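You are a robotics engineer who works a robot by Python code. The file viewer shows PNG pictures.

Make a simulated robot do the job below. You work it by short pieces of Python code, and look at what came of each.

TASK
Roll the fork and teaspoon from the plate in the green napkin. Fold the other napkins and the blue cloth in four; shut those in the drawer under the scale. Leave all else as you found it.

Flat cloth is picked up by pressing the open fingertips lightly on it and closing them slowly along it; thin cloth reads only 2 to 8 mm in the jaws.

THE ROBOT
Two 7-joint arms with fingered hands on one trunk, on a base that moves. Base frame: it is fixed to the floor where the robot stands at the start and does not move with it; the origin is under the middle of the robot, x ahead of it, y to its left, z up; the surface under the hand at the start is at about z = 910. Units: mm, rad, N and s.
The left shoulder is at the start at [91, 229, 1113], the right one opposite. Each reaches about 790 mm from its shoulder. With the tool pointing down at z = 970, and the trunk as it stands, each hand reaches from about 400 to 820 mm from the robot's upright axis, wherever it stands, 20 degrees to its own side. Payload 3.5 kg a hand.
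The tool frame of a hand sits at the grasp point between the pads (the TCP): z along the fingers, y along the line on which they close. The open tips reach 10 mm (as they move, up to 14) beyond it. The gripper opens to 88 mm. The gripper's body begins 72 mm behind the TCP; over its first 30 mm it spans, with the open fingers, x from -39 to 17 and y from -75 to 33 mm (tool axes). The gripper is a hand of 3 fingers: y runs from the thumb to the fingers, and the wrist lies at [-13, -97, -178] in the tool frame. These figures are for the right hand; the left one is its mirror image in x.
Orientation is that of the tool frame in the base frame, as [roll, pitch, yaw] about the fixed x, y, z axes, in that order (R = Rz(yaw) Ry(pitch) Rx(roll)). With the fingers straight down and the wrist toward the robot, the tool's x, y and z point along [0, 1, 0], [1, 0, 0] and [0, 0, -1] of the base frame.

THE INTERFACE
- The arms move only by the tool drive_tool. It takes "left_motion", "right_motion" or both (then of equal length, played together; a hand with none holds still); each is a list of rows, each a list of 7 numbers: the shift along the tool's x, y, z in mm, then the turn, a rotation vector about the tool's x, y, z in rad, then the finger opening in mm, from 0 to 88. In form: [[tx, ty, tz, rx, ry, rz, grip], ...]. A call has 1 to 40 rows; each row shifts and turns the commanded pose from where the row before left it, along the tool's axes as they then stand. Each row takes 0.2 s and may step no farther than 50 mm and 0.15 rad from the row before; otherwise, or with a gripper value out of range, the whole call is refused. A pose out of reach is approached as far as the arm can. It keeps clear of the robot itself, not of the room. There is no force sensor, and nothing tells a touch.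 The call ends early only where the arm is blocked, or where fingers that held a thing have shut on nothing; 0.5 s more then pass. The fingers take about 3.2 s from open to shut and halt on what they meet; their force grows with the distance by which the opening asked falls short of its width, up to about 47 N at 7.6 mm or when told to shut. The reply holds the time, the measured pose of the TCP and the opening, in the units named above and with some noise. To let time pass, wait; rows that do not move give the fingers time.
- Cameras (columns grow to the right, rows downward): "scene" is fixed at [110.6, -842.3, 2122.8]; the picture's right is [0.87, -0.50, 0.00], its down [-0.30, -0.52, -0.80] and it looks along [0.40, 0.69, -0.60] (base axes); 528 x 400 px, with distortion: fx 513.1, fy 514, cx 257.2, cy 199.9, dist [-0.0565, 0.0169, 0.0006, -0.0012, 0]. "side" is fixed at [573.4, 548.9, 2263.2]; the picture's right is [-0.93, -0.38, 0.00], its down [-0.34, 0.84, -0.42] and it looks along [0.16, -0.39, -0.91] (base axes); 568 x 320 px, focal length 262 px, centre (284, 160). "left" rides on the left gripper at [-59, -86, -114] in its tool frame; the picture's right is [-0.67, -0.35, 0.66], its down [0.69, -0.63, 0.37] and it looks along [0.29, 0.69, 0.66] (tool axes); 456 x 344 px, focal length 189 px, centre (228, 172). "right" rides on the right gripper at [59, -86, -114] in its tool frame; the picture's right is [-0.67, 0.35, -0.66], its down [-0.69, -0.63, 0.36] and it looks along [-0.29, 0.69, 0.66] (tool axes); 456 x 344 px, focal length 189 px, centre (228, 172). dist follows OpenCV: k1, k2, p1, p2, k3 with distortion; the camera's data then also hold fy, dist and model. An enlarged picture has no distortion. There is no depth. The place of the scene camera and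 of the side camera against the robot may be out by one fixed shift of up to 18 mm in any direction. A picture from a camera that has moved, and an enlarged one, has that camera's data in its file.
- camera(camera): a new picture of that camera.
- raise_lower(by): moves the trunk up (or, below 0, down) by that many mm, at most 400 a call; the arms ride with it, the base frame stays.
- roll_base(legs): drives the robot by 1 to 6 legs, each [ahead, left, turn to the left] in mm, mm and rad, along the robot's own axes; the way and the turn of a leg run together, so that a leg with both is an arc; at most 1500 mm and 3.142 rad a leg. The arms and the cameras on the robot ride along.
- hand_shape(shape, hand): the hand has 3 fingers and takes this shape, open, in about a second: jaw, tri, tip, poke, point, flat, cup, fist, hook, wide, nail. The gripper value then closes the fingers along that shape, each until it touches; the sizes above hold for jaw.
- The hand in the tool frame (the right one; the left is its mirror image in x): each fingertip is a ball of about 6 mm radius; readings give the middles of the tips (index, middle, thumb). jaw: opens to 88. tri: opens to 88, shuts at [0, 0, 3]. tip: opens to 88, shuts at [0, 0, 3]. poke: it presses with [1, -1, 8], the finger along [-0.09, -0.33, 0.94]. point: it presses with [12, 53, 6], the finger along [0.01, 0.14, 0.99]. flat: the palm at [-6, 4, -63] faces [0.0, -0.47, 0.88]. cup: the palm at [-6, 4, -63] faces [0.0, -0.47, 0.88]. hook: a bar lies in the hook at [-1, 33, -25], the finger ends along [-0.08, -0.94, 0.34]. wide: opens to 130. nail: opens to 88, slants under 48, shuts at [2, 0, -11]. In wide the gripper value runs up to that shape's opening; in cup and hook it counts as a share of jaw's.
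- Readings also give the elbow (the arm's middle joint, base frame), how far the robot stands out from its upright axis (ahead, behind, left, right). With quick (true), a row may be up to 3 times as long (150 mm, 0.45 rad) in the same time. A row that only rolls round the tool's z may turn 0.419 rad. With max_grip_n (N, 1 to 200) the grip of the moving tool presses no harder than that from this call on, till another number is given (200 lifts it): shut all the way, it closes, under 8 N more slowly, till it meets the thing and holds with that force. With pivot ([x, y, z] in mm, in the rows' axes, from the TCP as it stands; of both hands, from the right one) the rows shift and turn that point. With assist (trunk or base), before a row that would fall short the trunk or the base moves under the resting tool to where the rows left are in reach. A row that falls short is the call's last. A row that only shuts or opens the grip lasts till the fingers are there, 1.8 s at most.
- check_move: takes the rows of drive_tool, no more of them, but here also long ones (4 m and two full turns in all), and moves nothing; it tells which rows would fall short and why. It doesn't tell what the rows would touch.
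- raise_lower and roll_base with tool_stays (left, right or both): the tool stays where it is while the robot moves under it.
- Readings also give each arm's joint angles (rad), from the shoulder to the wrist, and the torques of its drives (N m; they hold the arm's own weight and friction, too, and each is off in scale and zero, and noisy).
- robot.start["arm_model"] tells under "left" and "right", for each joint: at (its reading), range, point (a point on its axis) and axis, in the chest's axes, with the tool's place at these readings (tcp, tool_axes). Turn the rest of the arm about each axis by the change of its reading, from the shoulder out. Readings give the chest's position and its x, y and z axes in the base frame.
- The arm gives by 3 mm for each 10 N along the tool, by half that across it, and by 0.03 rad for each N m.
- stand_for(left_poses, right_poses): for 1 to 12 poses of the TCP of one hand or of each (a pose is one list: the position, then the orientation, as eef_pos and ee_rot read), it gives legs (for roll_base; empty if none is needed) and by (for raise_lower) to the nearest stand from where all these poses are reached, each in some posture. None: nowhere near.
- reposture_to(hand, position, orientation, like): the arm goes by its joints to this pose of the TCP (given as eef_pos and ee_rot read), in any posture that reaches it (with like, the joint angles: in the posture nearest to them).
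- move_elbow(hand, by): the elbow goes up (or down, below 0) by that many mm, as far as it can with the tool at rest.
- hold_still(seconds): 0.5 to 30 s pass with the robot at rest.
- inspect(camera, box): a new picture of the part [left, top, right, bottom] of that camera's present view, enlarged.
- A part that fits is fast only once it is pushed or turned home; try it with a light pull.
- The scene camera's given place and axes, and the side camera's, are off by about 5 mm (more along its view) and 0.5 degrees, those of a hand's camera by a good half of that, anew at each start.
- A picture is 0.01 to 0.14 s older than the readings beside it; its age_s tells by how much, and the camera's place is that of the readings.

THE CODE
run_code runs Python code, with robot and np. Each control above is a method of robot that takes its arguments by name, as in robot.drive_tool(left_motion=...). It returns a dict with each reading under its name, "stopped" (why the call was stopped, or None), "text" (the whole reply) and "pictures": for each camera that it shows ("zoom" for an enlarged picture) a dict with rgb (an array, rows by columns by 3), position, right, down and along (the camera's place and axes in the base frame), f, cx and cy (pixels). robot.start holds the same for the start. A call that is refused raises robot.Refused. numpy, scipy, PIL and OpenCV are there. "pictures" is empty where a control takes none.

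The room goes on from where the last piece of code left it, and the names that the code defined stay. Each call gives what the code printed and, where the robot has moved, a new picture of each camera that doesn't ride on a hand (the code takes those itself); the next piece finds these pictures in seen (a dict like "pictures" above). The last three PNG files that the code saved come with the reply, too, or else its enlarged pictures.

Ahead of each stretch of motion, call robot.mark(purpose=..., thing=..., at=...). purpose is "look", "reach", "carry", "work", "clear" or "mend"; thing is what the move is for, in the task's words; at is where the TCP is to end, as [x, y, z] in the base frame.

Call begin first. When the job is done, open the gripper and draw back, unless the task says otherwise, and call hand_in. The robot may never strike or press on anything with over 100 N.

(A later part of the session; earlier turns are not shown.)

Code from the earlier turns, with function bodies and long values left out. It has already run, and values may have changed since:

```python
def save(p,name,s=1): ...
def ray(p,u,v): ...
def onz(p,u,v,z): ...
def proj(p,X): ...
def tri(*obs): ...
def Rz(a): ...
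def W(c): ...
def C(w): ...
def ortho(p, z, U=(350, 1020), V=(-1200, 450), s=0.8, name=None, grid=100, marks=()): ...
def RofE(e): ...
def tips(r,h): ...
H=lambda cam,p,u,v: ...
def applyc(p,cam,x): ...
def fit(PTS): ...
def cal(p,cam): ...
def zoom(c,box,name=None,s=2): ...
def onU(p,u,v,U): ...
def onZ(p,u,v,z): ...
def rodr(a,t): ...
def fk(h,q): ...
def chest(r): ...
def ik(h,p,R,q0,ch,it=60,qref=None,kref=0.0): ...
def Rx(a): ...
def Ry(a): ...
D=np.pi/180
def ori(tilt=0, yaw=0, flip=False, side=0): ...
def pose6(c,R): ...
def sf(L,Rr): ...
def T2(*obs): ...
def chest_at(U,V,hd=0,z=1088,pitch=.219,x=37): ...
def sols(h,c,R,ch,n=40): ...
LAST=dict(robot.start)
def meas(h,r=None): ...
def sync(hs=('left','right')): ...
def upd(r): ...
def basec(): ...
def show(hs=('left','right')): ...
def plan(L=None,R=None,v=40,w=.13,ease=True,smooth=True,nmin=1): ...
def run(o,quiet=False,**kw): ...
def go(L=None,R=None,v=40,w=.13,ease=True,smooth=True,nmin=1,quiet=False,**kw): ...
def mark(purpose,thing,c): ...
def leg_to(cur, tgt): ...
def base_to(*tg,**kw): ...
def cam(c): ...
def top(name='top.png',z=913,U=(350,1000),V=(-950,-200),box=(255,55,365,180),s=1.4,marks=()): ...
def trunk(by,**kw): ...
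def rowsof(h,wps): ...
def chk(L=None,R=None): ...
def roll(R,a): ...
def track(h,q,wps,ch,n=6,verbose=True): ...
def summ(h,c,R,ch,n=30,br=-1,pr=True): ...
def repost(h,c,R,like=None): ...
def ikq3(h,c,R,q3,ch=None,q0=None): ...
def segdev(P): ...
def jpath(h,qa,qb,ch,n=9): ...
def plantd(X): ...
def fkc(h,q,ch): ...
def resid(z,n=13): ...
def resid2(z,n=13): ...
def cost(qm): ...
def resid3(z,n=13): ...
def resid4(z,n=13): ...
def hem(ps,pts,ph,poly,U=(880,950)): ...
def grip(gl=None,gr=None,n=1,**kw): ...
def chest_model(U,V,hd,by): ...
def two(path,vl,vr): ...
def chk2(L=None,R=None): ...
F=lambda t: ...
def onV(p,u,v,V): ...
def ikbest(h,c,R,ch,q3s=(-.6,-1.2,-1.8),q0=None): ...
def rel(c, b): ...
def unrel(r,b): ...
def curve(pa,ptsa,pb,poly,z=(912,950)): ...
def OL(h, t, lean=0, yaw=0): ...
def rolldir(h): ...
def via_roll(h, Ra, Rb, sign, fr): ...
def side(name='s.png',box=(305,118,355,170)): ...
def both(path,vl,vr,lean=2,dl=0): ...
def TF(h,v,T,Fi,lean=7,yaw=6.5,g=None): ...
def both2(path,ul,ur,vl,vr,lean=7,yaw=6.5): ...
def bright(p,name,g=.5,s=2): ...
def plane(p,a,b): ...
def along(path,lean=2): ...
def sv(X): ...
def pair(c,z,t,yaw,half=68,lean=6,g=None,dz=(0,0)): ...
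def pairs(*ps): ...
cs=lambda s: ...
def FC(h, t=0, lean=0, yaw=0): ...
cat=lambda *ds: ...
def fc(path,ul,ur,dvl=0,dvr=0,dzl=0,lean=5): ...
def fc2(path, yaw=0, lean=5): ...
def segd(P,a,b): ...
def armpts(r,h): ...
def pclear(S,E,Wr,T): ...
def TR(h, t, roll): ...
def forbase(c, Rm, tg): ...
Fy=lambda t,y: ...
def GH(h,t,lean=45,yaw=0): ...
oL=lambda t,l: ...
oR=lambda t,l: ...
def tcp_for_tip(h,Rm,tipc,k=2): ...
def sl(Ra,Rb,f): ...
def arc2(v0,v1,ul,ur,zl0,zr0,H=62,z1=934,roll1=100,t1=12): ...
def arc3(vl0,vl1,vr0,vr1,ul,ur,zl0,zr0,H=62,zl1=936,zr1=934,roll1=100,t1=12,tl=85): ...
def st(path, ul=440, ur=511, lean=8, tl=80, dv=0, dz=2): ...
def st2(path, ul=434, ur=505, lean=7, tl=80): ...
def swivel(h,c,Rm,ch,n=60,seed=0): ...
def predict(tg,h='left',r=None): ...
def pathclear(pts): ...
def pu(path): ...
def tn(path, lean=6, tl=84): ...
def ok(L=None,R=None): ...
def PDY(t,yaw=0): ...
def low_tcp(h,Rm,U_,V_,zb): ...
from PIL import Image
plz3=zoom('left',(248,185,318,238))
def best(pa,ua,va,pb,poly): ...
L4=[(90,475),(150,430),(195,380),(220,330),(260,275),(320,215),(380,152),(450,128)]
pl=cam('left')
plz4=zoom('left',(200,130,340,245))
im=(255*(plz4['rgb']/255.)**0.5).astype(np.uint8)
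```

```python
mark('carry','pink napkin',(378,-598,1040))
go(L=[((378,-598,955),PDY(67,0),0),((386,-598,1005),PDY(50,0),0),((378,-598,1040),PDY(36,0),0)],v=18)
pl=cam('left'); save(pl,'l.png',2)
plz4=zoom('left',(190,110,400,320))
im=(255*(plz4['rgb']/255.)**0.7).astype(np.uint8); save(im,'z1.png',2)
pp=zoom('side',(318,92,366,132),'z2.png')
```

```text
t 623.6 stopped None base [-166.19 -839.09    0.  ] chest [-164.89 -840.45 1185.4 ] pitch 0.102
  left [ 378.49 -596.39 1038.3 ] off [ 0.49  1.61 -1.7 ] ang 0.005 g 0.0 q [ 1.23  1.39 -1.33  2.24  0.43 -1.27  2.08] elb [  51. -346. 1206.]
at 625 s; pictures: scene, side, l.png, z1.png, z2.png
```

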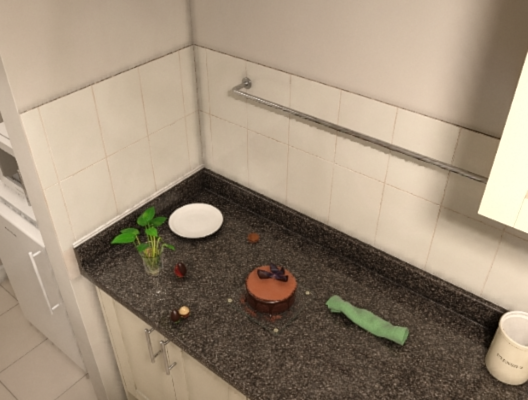

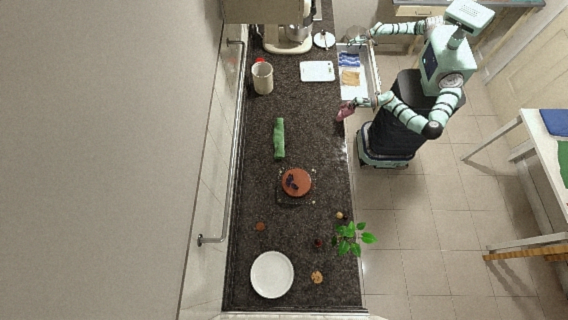

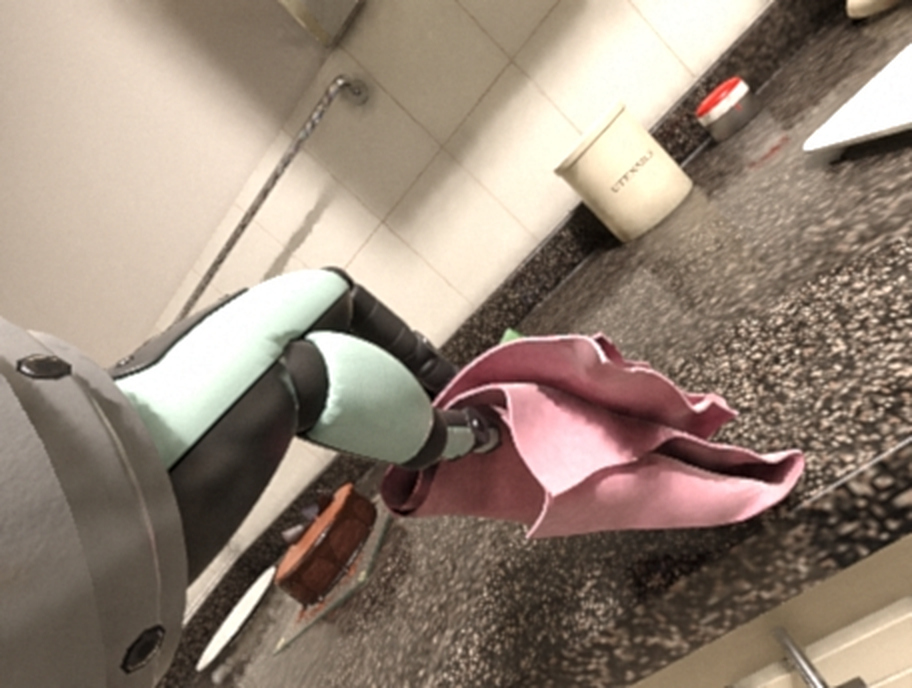

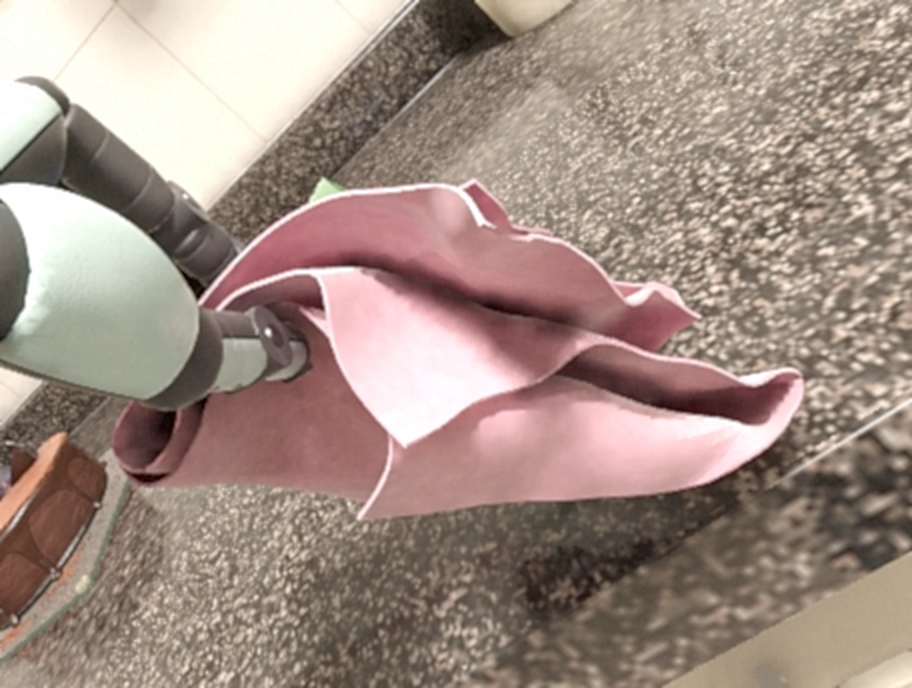

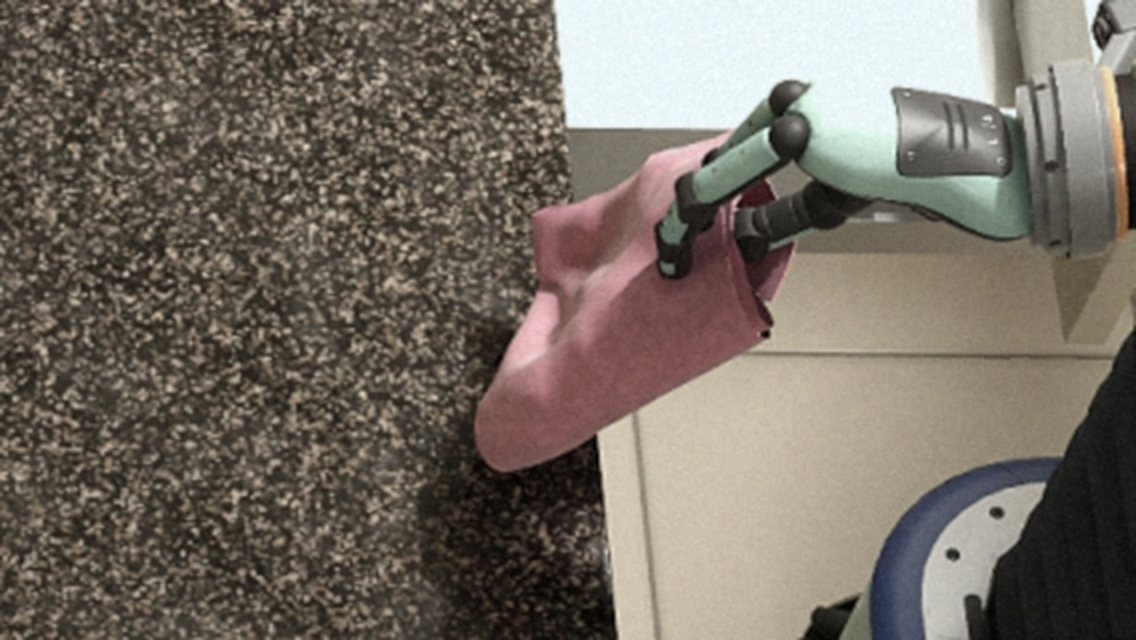

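```python
pl['s']=2
pin=C(tips(LAST,'left')).mean(0); print(pin.round())
pp=zoom('side',(334,99,358,122),'z2.png')
def proj(p,c):
    d=W(c)-np.array(p['position']); z=d@np.array(p['along']); return np.array([p['cx']+p['f']*(d@np.array(p['right']))/z,p['cy']+p['f']*(d@np.array(p['down']))/z])*2
from PIL import ImageDraw
im=Image.fromarray(pp['rgb']).resize((1136,640),Image.LANCZOS); dr=ImageDraw.Draw(im)
for n,(u,v),col in (('c4',(530,537),'yellow'),('c3',(552,497),'cyan'),('farB',(802,458),'lime'),('farT',(738,413),'orange'),('c2',(605,360),'white')):
    o,d=ray(pl,u/2,v/2); o=C(o); d=C(d); d/=np.linalg.norm(d); s=''
    for t in range(100,230,15):
        X=o+d*t; q=proj(pp,X); dr.ellipse([q[0]-3,q[1]-3,q[0]+3,q[1]+3],fill=col); dr.text((q[0]+4,q[1]),str(t),fill=col)
        s+=' %d:%s/%d'%(t,X.round().astype(int),np.linalg.norm(X-pin))
    print(n,s)
im.save('z3.png')
```

```text
[ 380. -593. 1035.]
c4  100:[ 314 -609 1027]/68 115:[ 325 -602 1019]/57 130:[ 336 -596 1011]/50 145:[ 346 -589 1003]/46 160:[ 357 -583  995]/46 175:[ 368 -576  987]/52 190:[ 379 -570  979]/60 205:[ 390 -563  971]/71 220:[ 400 -556  963]/83
c3  100:[ 319 -618 1028]/65 115:[ 331 -613 1020]/54 130:[ 343 -607 1012]/45 145:[ 354 -602 1004]/40 160:[ 366 -597  996]/40 175:[ 377 -592  989]/46 190:[ 389 -586  981]/55 205:[ 401 -581  973]/66 220:[ 412 -576  965]/78
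farB  100:[ 311 -662 1009]/100 115:[ 321 -664  998]/98 130:[ 331 -665  987]/98 145:[ 342 -666  976]/100 160:[ 352 -668  966]/105 175:[ 362 -669  955]/111 190:[ 373 -670  944]/119 205:[ 383 -672  933]/128 220:[ 394 -673  922]/138
farT  100:[ 319 -661 1018]/92 115:[ 331 -662 1008]/88 130:[ 342 -663  999]/86 145:[ 354 -664  989]/87 160:[ 366 -665  980]/91 175:[ 377 -666  970]/97 190:[ 389 -667  961]/104 205:[ 400 -668  951]/114 220:[ 412 -669  942]/124
c2  100:[ 333 -649 1039]/72 115:[ 347 -648 1033]/64 130:[ 360 -647 1027]/58 145:[ 374 -647 1021]/55 160:[ 388 -646 1015]/57 175:[ 401 -645 1009]/62 190:[ 415 -645 1002]/70 205:[ 428 -644  996]/80 220:[ 442 -643  990]/91
at 625 s; pictures: z2.png, z3.png
```

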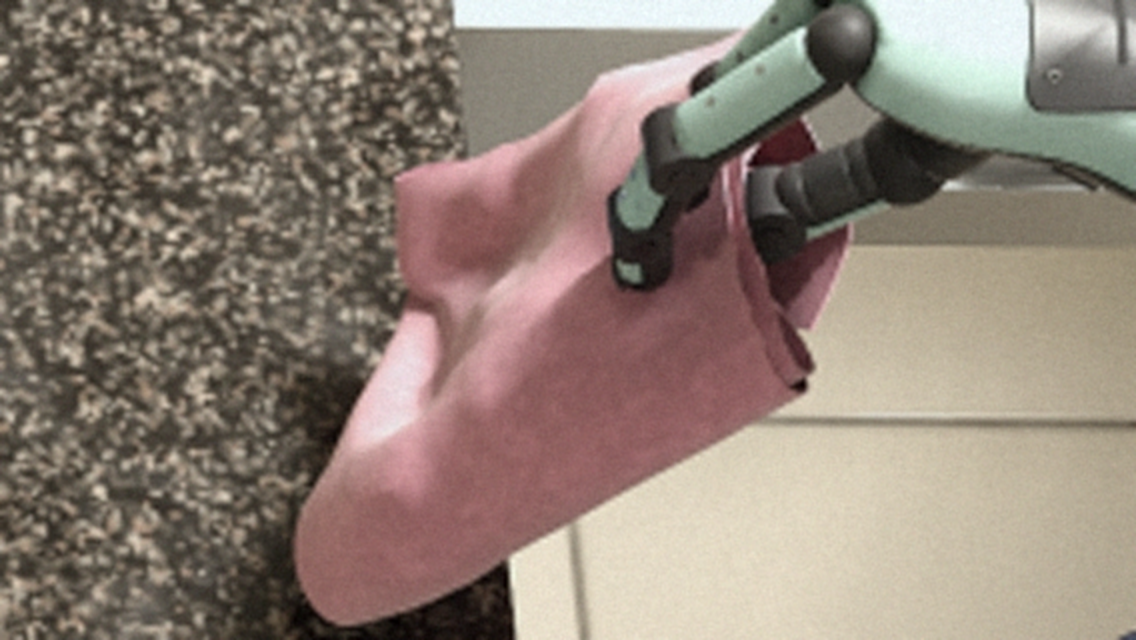

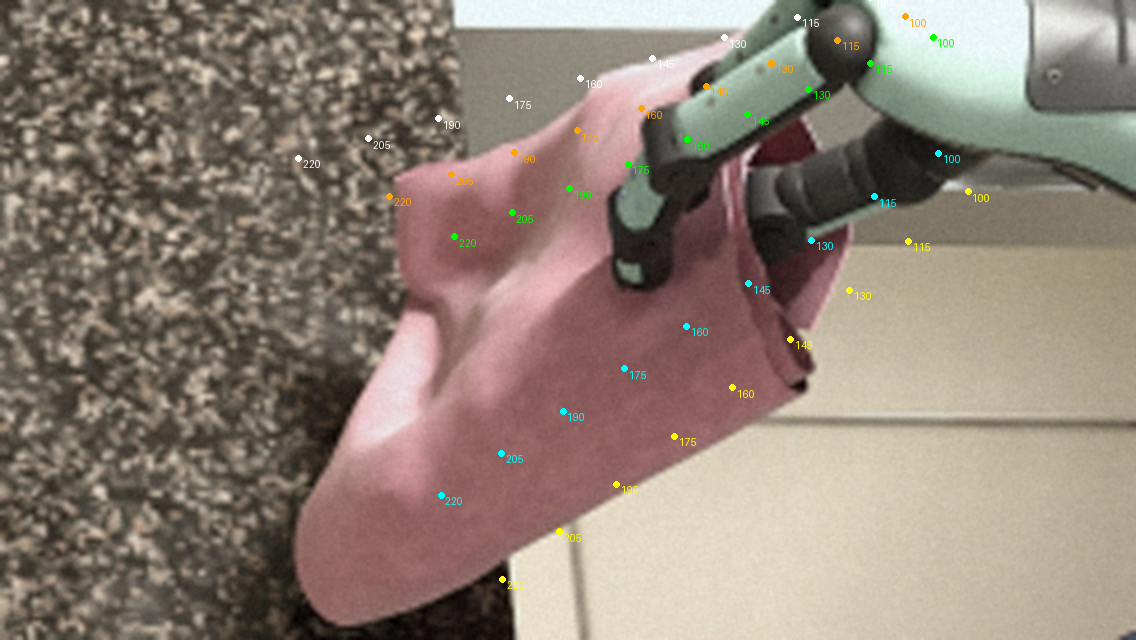

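```python
qL=LAST['left_joint angles']
for t in (45,60):
    Rm=TR('left',t,90); print([C(Rm[:,i]).round(2) for i in range(3)])
    wp=[((335,-680,1055),TR('left',t*.9,35),0),((305,-820,1020),TR('left',t,75),0),((290,-895,950),Rm,0)]
    print(ok(L=wp)); track('left',qL,wp,chest(LAST))
wp2=wp+[((290,-895,880),TR('left',45,90),0),((290,-850,780),TR('left',5,90),0),((290,-945,780),TR('left',5,90),0)]
print(ok(L=wp2)); track('left',qL,wp2,chest(LAST))
```

```text
[array([0.71, 0.  , 0.71]), array([ 0., -1.,  0.]), array([ 0.71,  0.  , -0.71])]
True
   left [ 335 -680 1055] [ 1.38  1.37 -1.45  2.36  0.32 -1.04  1.58] err 0 0.00 elb [  63. -358. 1227.] wr [ 165. -614. 1143.]
   left [ 305 -820 1020] [ 1.67  0.96 -1.67  2.24  0.48 -0.96  1.04] err 0 0.00 elb [ 152. -458. 1245.] wr [ 170. -723. 1137.]
   left [ 290 -895  950] [ 1.69  0.64 -1.78  2.03  0.51 -0.93  0.9 ] err 0 0.00 elb [ 188. -546. 1221.] wr [ 173. -798. 1085.]
[array([0.5 , 0.  , 0.87]), array([ 0., -1.,  0.]), array([ 0.87, -0.  , -0.5 ])]
True
   left [ 335 -680 1055] [ 1.25  1.33 -1.47  2.37 -0.06 -1.18  1.74] err 0 0.00 elb [  64. -357. 1197.] wr [ 149. -614. 1101.]
   left [ 305 -820 1020] [ 1.56  0.92 -1.7   2.29  0.18 -1.2   1.14] err 0 0.00 elb [ 156. -459. 1211.] wr [ 145. -723. 1098.]
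   left [ 290 -895  950] [ 1.59  0.59 -1.8   2.08  0.28 -1.21  0.99] err 0 0.00 elb [ 189. -550. 1187.] wr [ 142. -798. 1050.]
True
   left [ 335 -680 1055] [ 1.25  1.33 -1.47  2.37 -0.06 -1.18  1.74] err 0 0.00 elb [  64. -357. 1197.] wr [ 149. -614. 1101.]
   left [ 305 -820 1020] [ 1.56  0.92 -1.7   2.29  0.18 -1.2   1.14] err 0 0.00 elb [ 156. -459. 1211.] wr [ 145. -723. 1098.]
   left [ 290 -895  950] [ 1.59  0.59 -1.8   2.08  0.28 -1.21  0.99] err 0 0.00 elb [ 189. -550. 1187.] wr [ 142. -798. 1050.]
   left [ 290 -895  880] [ 1.55  0.55 -1.85  1.91  0.3  -0.91  0.98] err 0 0.00 elb [ 189. -556. 1169.] wr [ 173. -798. 1015.]
   left [ 290 -850  780] [ 1.71  0.37 -2.31  1.4   0.57  0.22  0.85] err 0 0.00 elb [ 195. -614. 1192.] wr [ 287. -753.  958.]
   left [ 290 -945  780] [ 1.76  0.06 -2.38  1.16  0.64  0.28  1.03] err 0 0.00 elb [ 179. -704. 1182.] wr [ 287. -848.  958.]
at 625 s; pictures: scene, side
```

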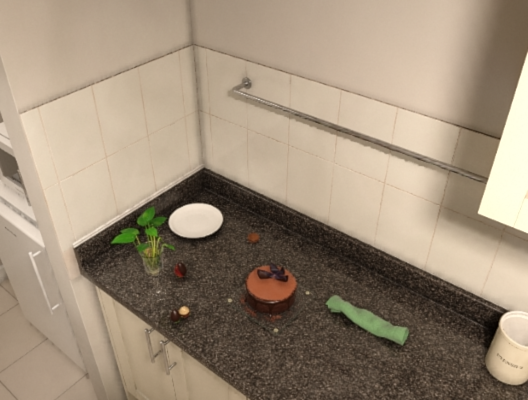

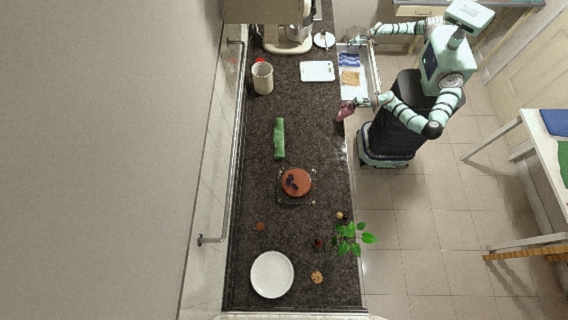

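```python
Rm=TR('left',55,90)
wp=[((330,-680,1058),TR('left',46,35),0),((285,-820,1025),TR('left',54,75),0),((252,-900,955),Rm,0)]
print(ok(L=wp))
mark('carry','pink napkin',(252,-900,955))
go(L=wp,v=30,w=.11)
pl=cam('left'); save(pl,'l.png',2)
pp=zoom('side',(335,58,385,105),'z2.png')
```

```text
True
t 628.5 stopped None base [-166.1  -839.13    0.  ] chest [-166.46 -841.45 1192.6 ] pitch 0.095
  left [ 252.75 -899.44  953.4 ] off [ 0.75  0.56 -1.6 ] ang 0.007 g 0.0 q [ 1.57  0.56 -1.77  2.17  0.39 -1.31  1.01] elb [ 189. -554. 1188.]
at 629 s; pictures: scene, side, l.png, z2.png
```

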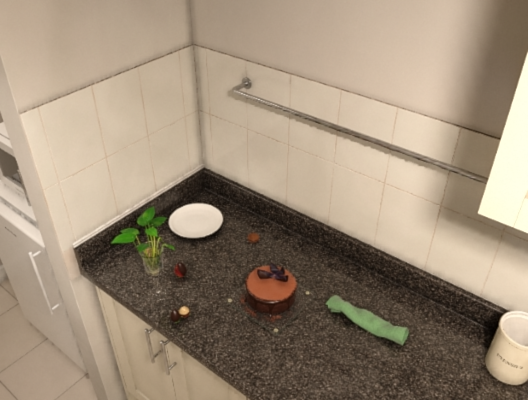

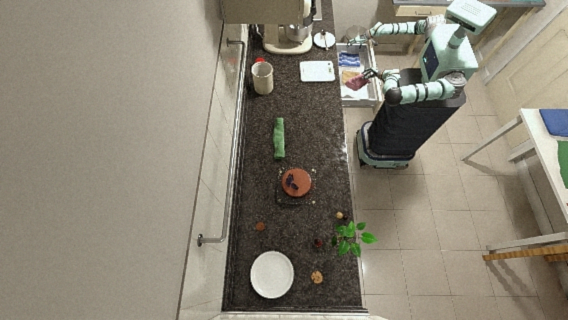

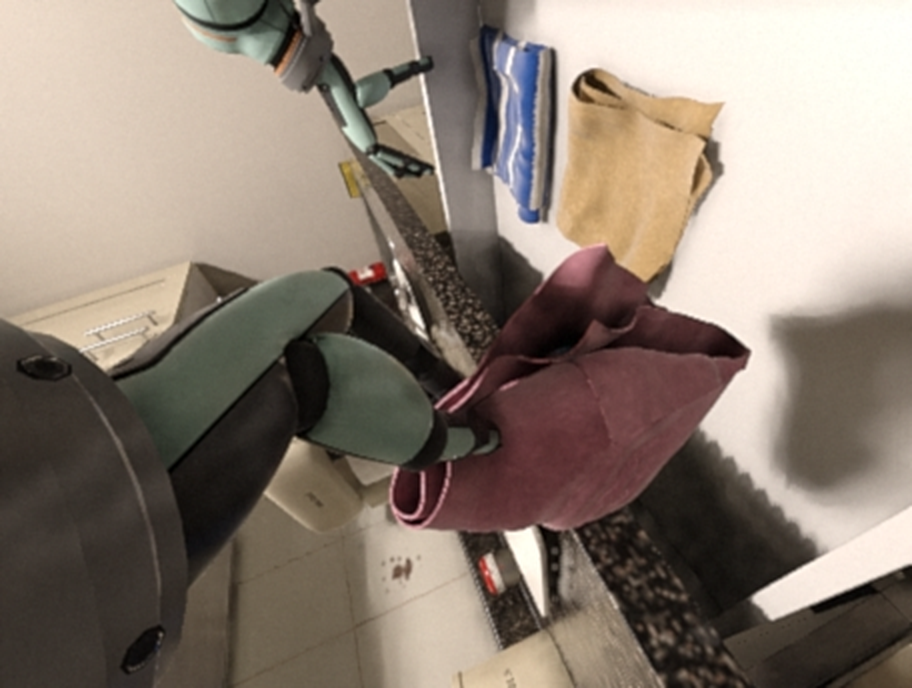

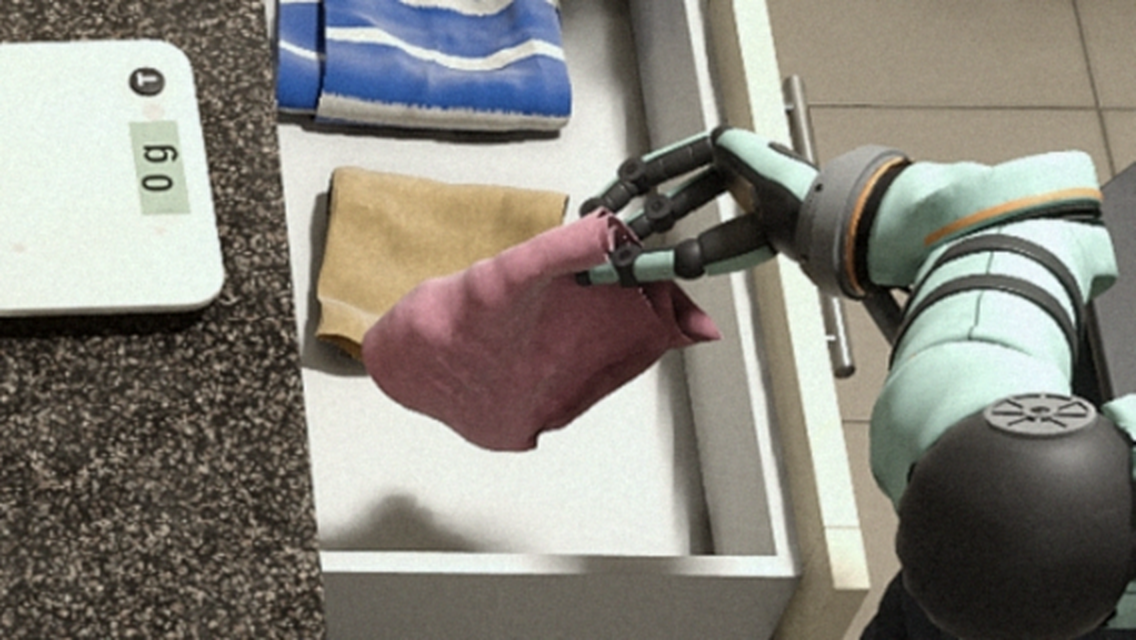

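```python
plz5=zoom('left',(220,115,385,275))
im=(255*(plz5['rgb']/255.)**0.6).astype(np.uint8); save(im,'z1.png',2)
pp=zoom('side',(346,70,370,94))
im=(255*(pp['rgb']/255.)**0.6).astype(np.uint8); save(im,'z2.png',2)
print(C(tips(LAST,'left')).round())
```

```text
[[ 255. -901.  950.]
 [ 262. -902.  959.]
 [ 256. -891.  952.]]
at 629 s; pictures: z1.png, z2.png
```

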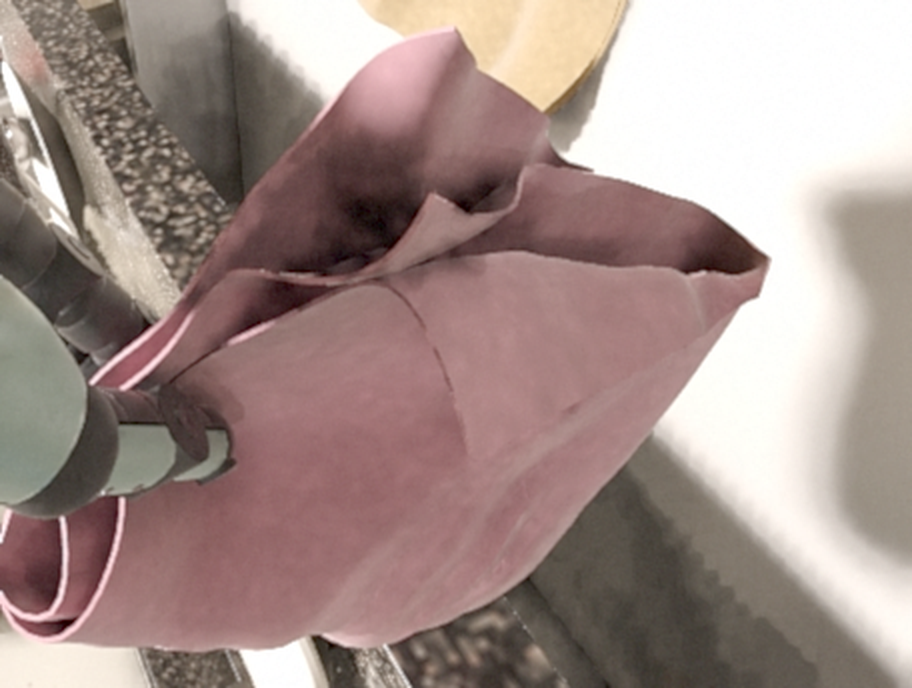

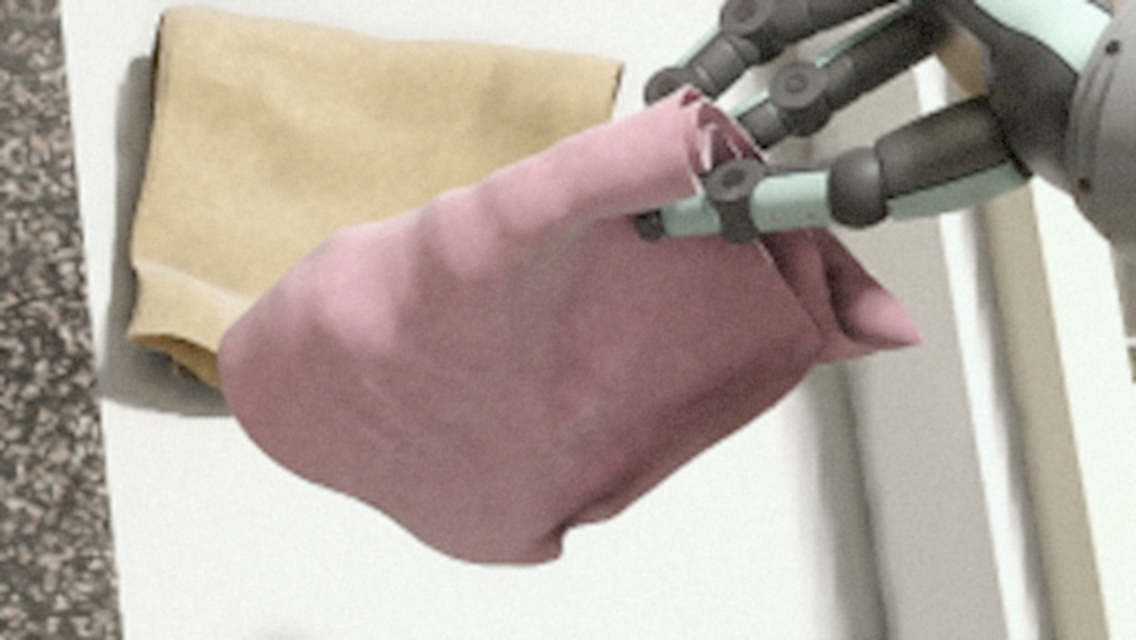

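```python
pin=C(tips(LAST,'left')).mean(0)
im=Image.fromarray((255*(pp['rgb']/255.)**0.6).astype(np.uint8)).resize((1136,640),Image.LANCZOS); dr=ImageDraw.Draw(im)
for n,(u,v),col in (('c4',(467,460),'yellow'),('fold',(378,285),'red'),('c3',(432,193),'cyan'),('farB',(768,260),'lime'),('farT',(588,171),'orange'),('c2',(455,30),'white')):
    o,d=ray(plz5,u/2,v/2); o=C(o); d=C(d); d/=np.linalg.norm(d); s=''
    for t in range(105,230,15):
        X=o+d*t; q=proj(pp,X); dr.ellipse([q[0]-3,q[1]-3,q[0]+3,q[1]+3],fill=col); dr.text((q[0]+4,q[1]),str(t),fill=col)
        s+=' %d:%s/%d'%(t,X.round().astype(int),np.linalg.norm(X-pin))
    print(n,s)
im.save('z3.png')
```

```text
c4  105:[ 216 -851  931]/67 120:[ 228 -856  925]/58 135:[ 241 -861  920]/52 150:[ 254 -866  914]/50 165:[ 267 -871  908]/53 180:[ 280 -876  902]/59 195:[ 293 -882  897]/68 210:[ 306 -887  891]/79 225:[ 319 -892  885]/91
fold  105:[ 205 -871  931]/63 120:[ 216 -879  925]/53 135:[ 227 -887  920]/46 150:[ 239 -895  914]/44 165:[ 250 -903  908]/46 180:[ 261 -911  902]/52 195:[ 273 -919  897]/62 210:[ 284 -927  891]/73 225:[ 295 -935  885]/86
c3  105:[ 197 -874  922]/72 120:[ 207 -883  915]/65 135:[ 217 -891  908]/61 150:[ 227 -900  901]/61 165:[ 237 -908  894]/64 180:[ 247 -917  887]/70 195:[ 257 -925  880]/78 210:[ 268 -934  873]/89 225:[ 278 -942  866]/100
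farB  105:[ 195 -849  900]/95 120:[ 205 -853  890]/93 135:[ 215 -858  880]/93 150:[ 225 -863  870]/96 165:[ 235 -868  860]/100 180:[ 245 -873  850]/107 195:[ 255 -878  840]/115 210:[ 265 -883  830]/125 225:[ 275 -887  820]/135
farT  105:[ 192 -865  908]/85 120:[ 202 -873  899]/81 135:[ 212 -880  890]/80 150:[ 221 -887  881]/81 165:[ 231 -895  872]/85 180:[ 240 -902  863]/92 195:[ 250 -909  854]/100 210:[ 260 -916  845]/109 225:[ 269 -924  836]/120
c2  105:[ 181 -883  914]/87 120:[ 189 -893  906]/83 135:[ 197 -903  898]/82 150:[ 205 -913  890]/83 165:[ 213 -922  882]/87 180:[ 221 -932  874]/94 195:[ 229 -942  866]/102 210:[ 237 -952  858]/111 225:[ 245 -962  850]/122
at 629 s; pictures: z3.png
```

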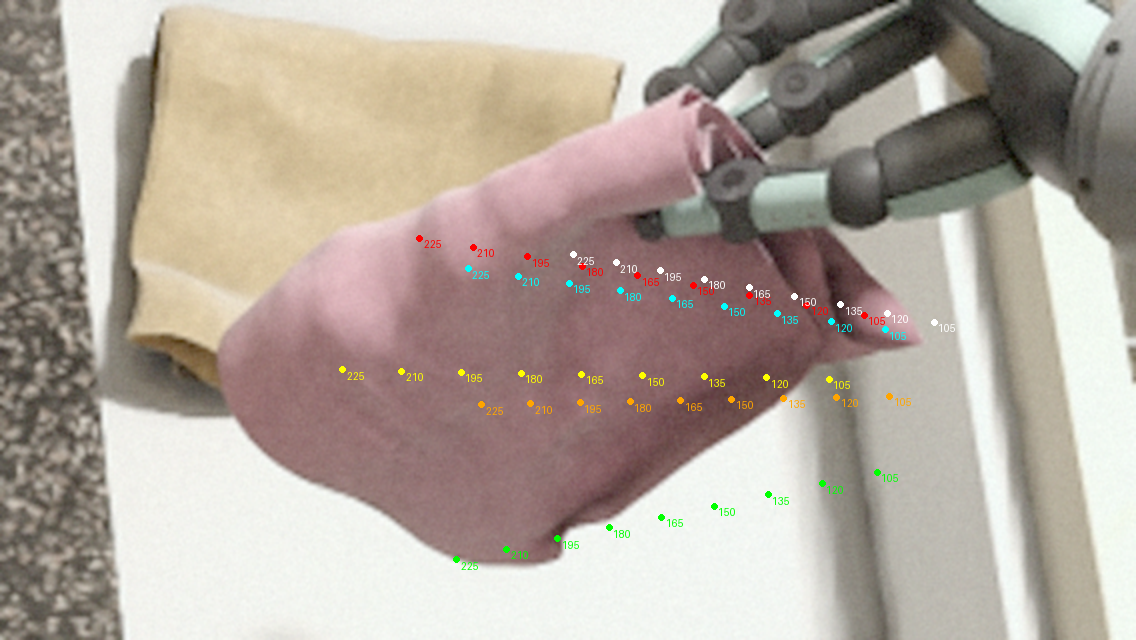

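```python
def O(t,k): return TR('left',t,90)@Rx(k*D)
print(C(O(0,20)[:,2]).round(2))
wp=[((232,-876,900),O(38,18),0)]
rest=[((250,-895,868),O(32,18),0),((285,-925,825),O(20,15),0),((315,-948,792),O(8,10),0),((330,-955,778),O(2,8),0)]
print(ok(L=wp+rest)); track('left',LAST['left_joint angles'],wp+rest,chest(LAST))
mark('carry','pink napkin',(330,-955,778))
go(L=wp,v=20,w=.08)
pl=cam('left'); save(pl,'l.png',2)
pp=zoom('side',(335,62,385,109),'z2.png')
```

```text
[-0.    0.34 -0.94]
True
   left [ 232 -876  900] [ 1.61  0.45 -1.76  2.05  0.91 -1.39  1.02] err 0 0.00 elb [ 193. -592. 1192.] wr [ 119. -839. 1065.]
   left [ 250 -895  868] [ 1.58  0.4  -1.77  1.85  0.96 -1.19  0.86] err 0 0.00 elb [ 192. -606. 1177.] wr [ 155. -858. 1044.]
   left [ 285 -925  825] [ 1.54  0.29 -1.78  1.47  1.22 -0.81  0.41] err 0 0.00 elb [ 188. -632. 1157.] wr [ 230. -878. 1014.]
   left [ 315 -948  792] [ 1.41  0.16 -1.65  1.01  1.8  -0.74 -0.32] err 0 0.00 elb [ 173. -659. 1109.] wr [ 301. -884.  984.]
   left [ 330 -955  778] [ 1.32  0.01 -1.48  0.64  2.05 -0.92 -0.65] err 0 0.00 elb [ 153. -694. 1081.] wr [ 336. -884.  968.]
t 630.8 stopped None base [-166.1  -839.13    0.  ] chest [-166.25 -841.75 1192.1 ] pitch 0.096
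  left [ 233.24 -874.99  898.8 ] off [ 1.24  1.01 -1.2 ] ang 0.006 g 0.0 q [ 1.62  0.45 -1.77  2.05  0.92 -1.41  1.03] elb [ 194. -592. 1193.]
at 631 s; pictures: scene, side, l.png, z2.png
```

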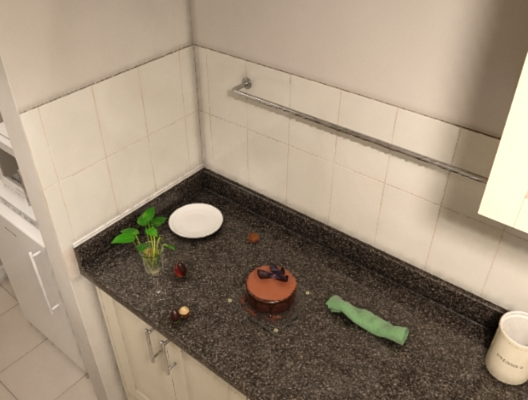

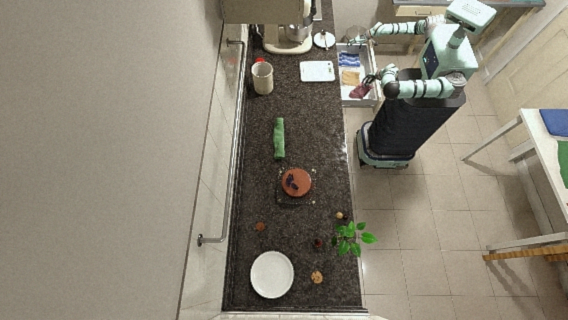

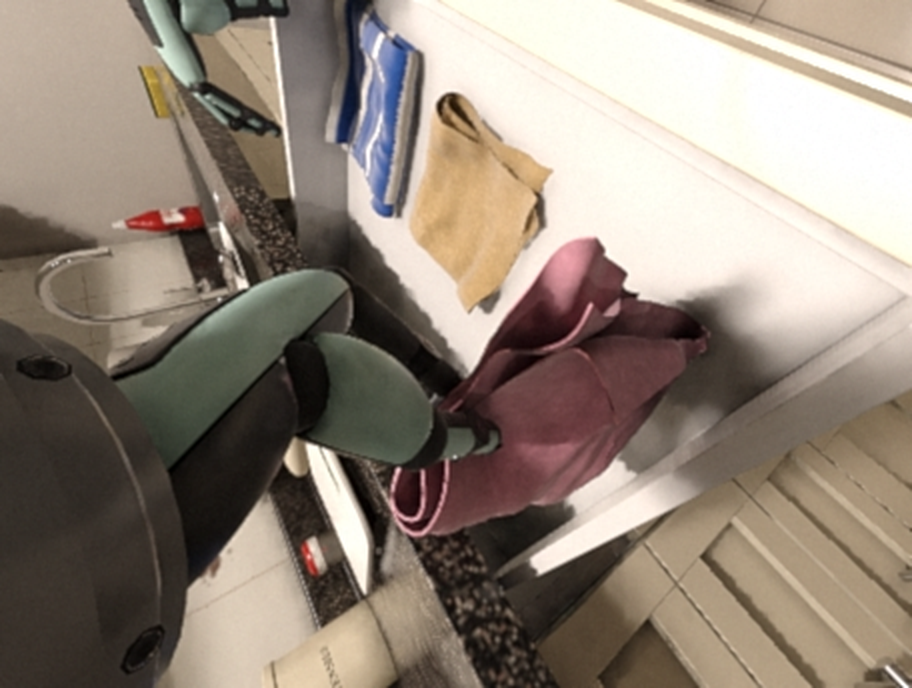

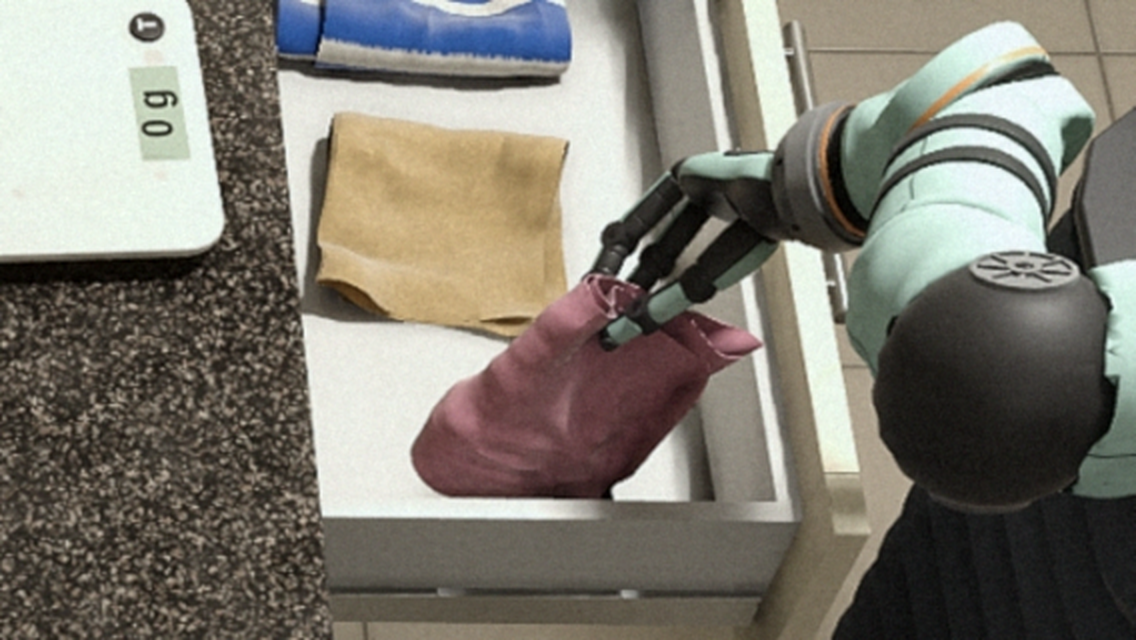

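```python
pl['s']=2; pin=C(tips(LAST,'left')).mean(0); print(pin.round())
for n,(u,v) in (('farB',(711,334)),('farT',(640,294)),('spineFar',(555,500))):
    o,d=ray(pl,u/2,v/2); o=C(o); d=C(d); d/=np.linalg.norm(d)
    print(n,' '.join('%s/%d'%((o+d*t).round().astype(int),np.linalg.norm(o+d*t-pin)) for t in (200,215,230,245)), 'floor',onZ(pl,u/2,v/2,758).round())
print('wall foot',onZ(pl,780/2,385/2,757).round(),onZ(pl,640/2,480/2,757).round())
plz5=zoom('left',(270,105,385,225))
im=(255*(plz5['rgb']/255.)**0.6).astype(np.uint8); save(im,'z1.png',2)
```

```text
[ 237. -872.  898.]
farB [ 202 -848  796]/111 [ 209 -849  783]/120 [ 216 -851  770]/131 [ 224 -852  757]/143 floor [ 223. -852.  758.]
farT [ 204 -881  804]/100 [ 212 -885  792]/110 [ 219 -888  779]/121 [ 227 -892  767]/133 floor [ 232. -895.  758.]
spineFar [ 275 -833  866]/63 [ 288 -833  858]/75 [ 301 -833  851]/88 [ 314 -833  843]/101 floor [ 454. -836.  758.]
wall foot [ 221. -814.  757.] [ 343. -812.  757.]
at 631 s; pictures: z1.png
```

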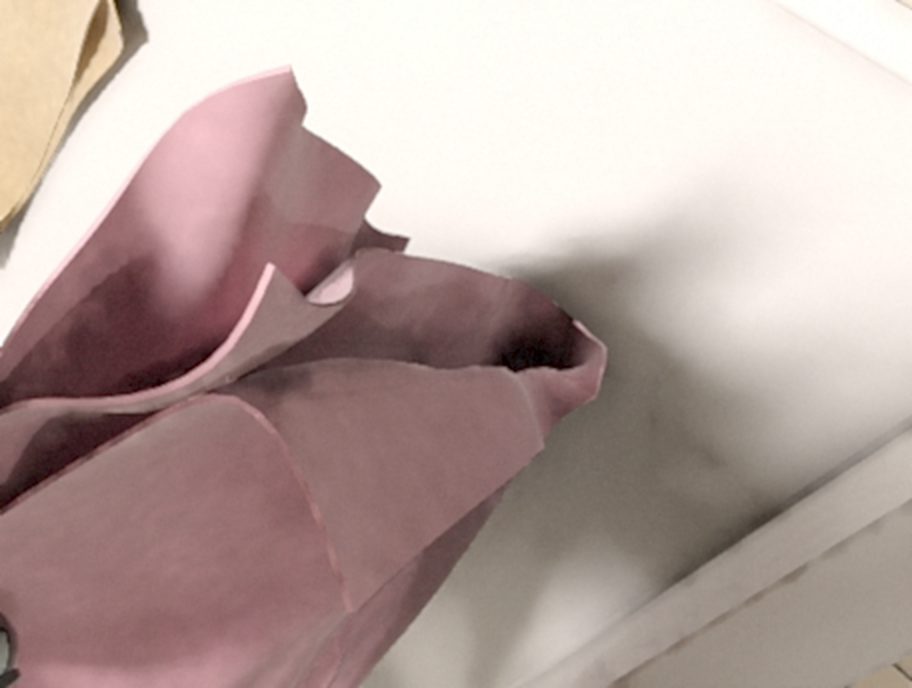

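```python
wp=[((232,-858,884),O(38,17),0),((238,-868,874),O(37,18),0),((254,-896,865),O(33,19),0),((279,-925,843),O(24,18),0),((304,-946,812),O(14,15),0),((322,-956,788),O(6,11),0),((330,-959,778),O(3,8),0)]
print(ok(L=wp))
go(L=wp[:4],v=14,w=.07)
pl=cam('left'); save(pl,'l0.png',2)
go(L=wp[4:],v=14,w=.07)
pl=cam('left'); save(pl,'l.png',2)
pp=zoom('side',(335,62,385,109),'z2.png')
```

```text
True
t 634.2 stopped None base [-166.1  -839.13    0.  ] chest [-166.3  -842.16 1192.9 ] pitch 0.095
  left [ 279.94 -923.97  841.6 ] off [ 0.94  1.03 -1.4 ] ang 0.003 g 0.0 q [ 1.58  0.29 -1.77  1.56  1.15 -0.96  0.58] elb [ 191. -634. 1169.]
t 636.3 stopped None base [-166.1  -839.13    0.  ] chest [-166.62 -842.14 1193.  ] pitch 0.094
  left [ 331.27 -957.91  777.1 ] off [ 1.27  1.09 -0.9 ] ang 0.003 g 0.0 q [ 1.31  0.02 -1.45  0.68  1.97 -0.91 -0.61] elb [ 154. -688. 1079.]
at 636 s; pictures: scene, side, l0.png, l.png, z2.png
```

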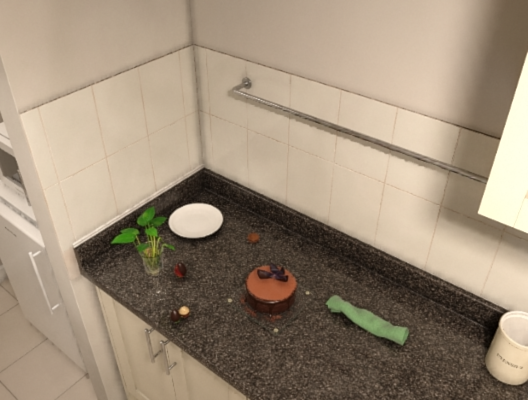

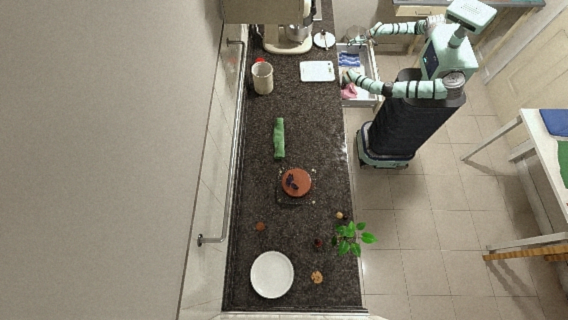

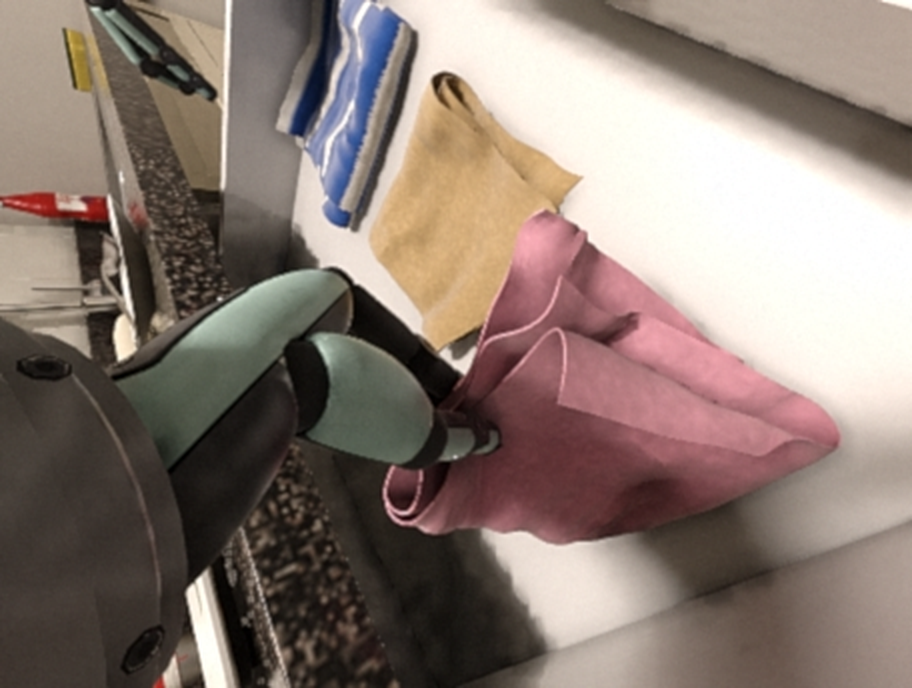

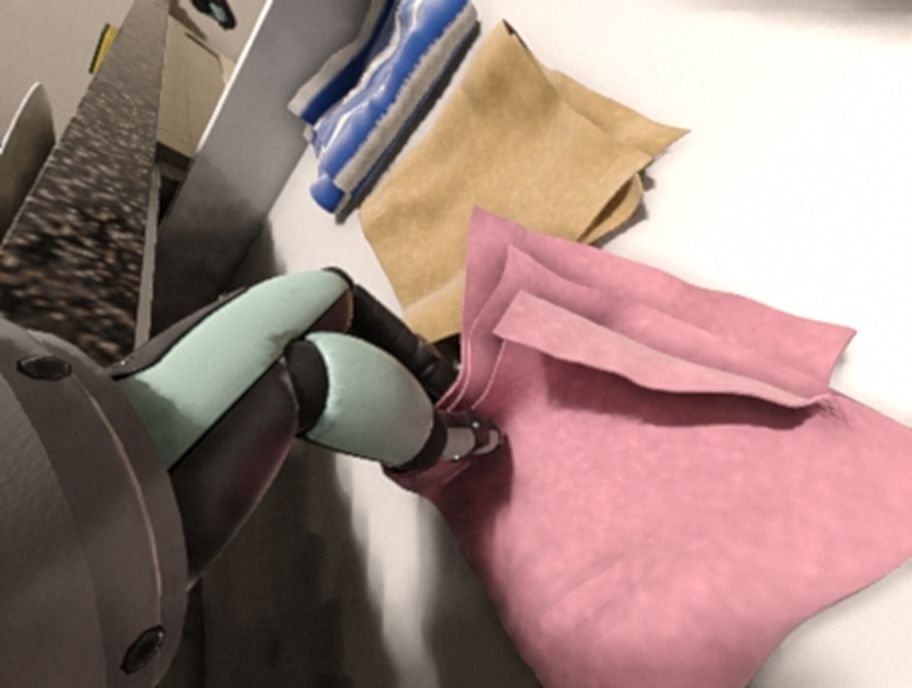

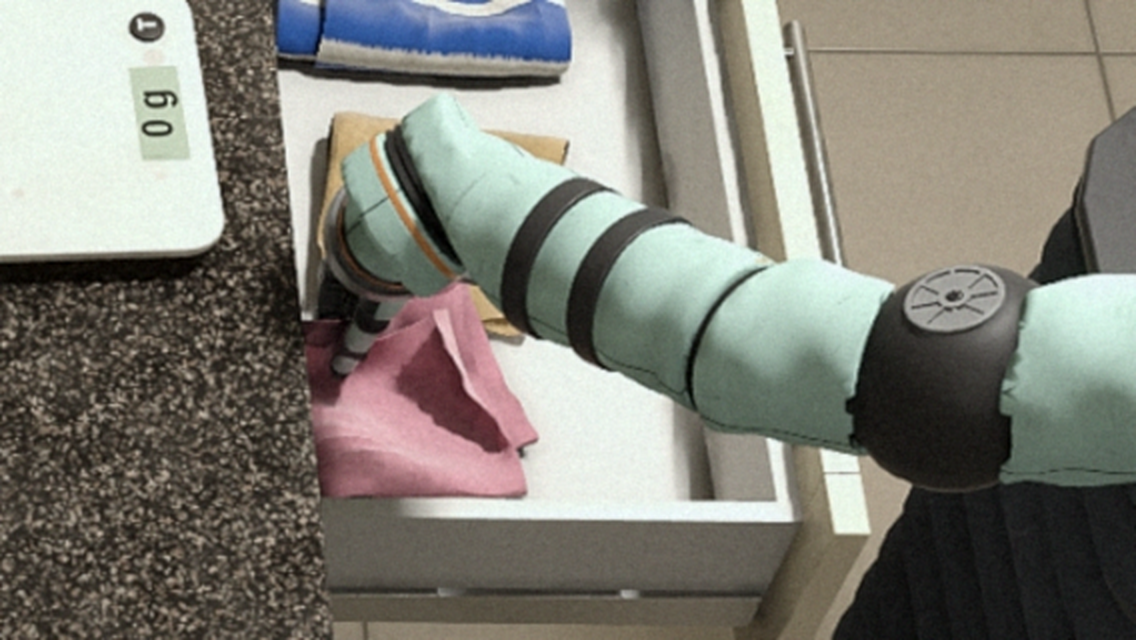

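```python
pl['s']=2
print('c2',T2((pl,475,207),(pp,470,283)))
print('lower far',T2((pl,856,330),(pp,537,440)))
print('c4',T2((pl,493,332),(pp,435,312)))
print('flap far end',T2((pl,828,397),(pp,515,450)))
print('upper far', onZ(pl,912/2,425/2,765).round(), onZ(pl,912/2,555/2,765).round(), onZ(pl,790/2,630/2,765).round())
plz5=zoom('left',(340,130,456,230))
im=(255*(plz5['rgb']/255.)**0.9).astype(np.uint8); save(im,'z1.png',2)
pp2=zoom('side',(344,84,366,102),'z2.png')
```

```text
c2 (array([ 274.49, -955.43,  834.39]), [7.9, 7.9])
lower far (array([ 231.84, -904.42,  763.95]), [0.8, 0.8])
c4 (array([ 292.73, -949.21,  812.33]), [2.1, 2.1])
flap far end (array([ 246.76, -895.57,  766.77]), [1.1, 1.1])
upper far [ 242. -883.  765.] [ 263. -864.  765.] [ 293. -862.  765.]
at 636 s; pictures: z1.png, z2.png
```

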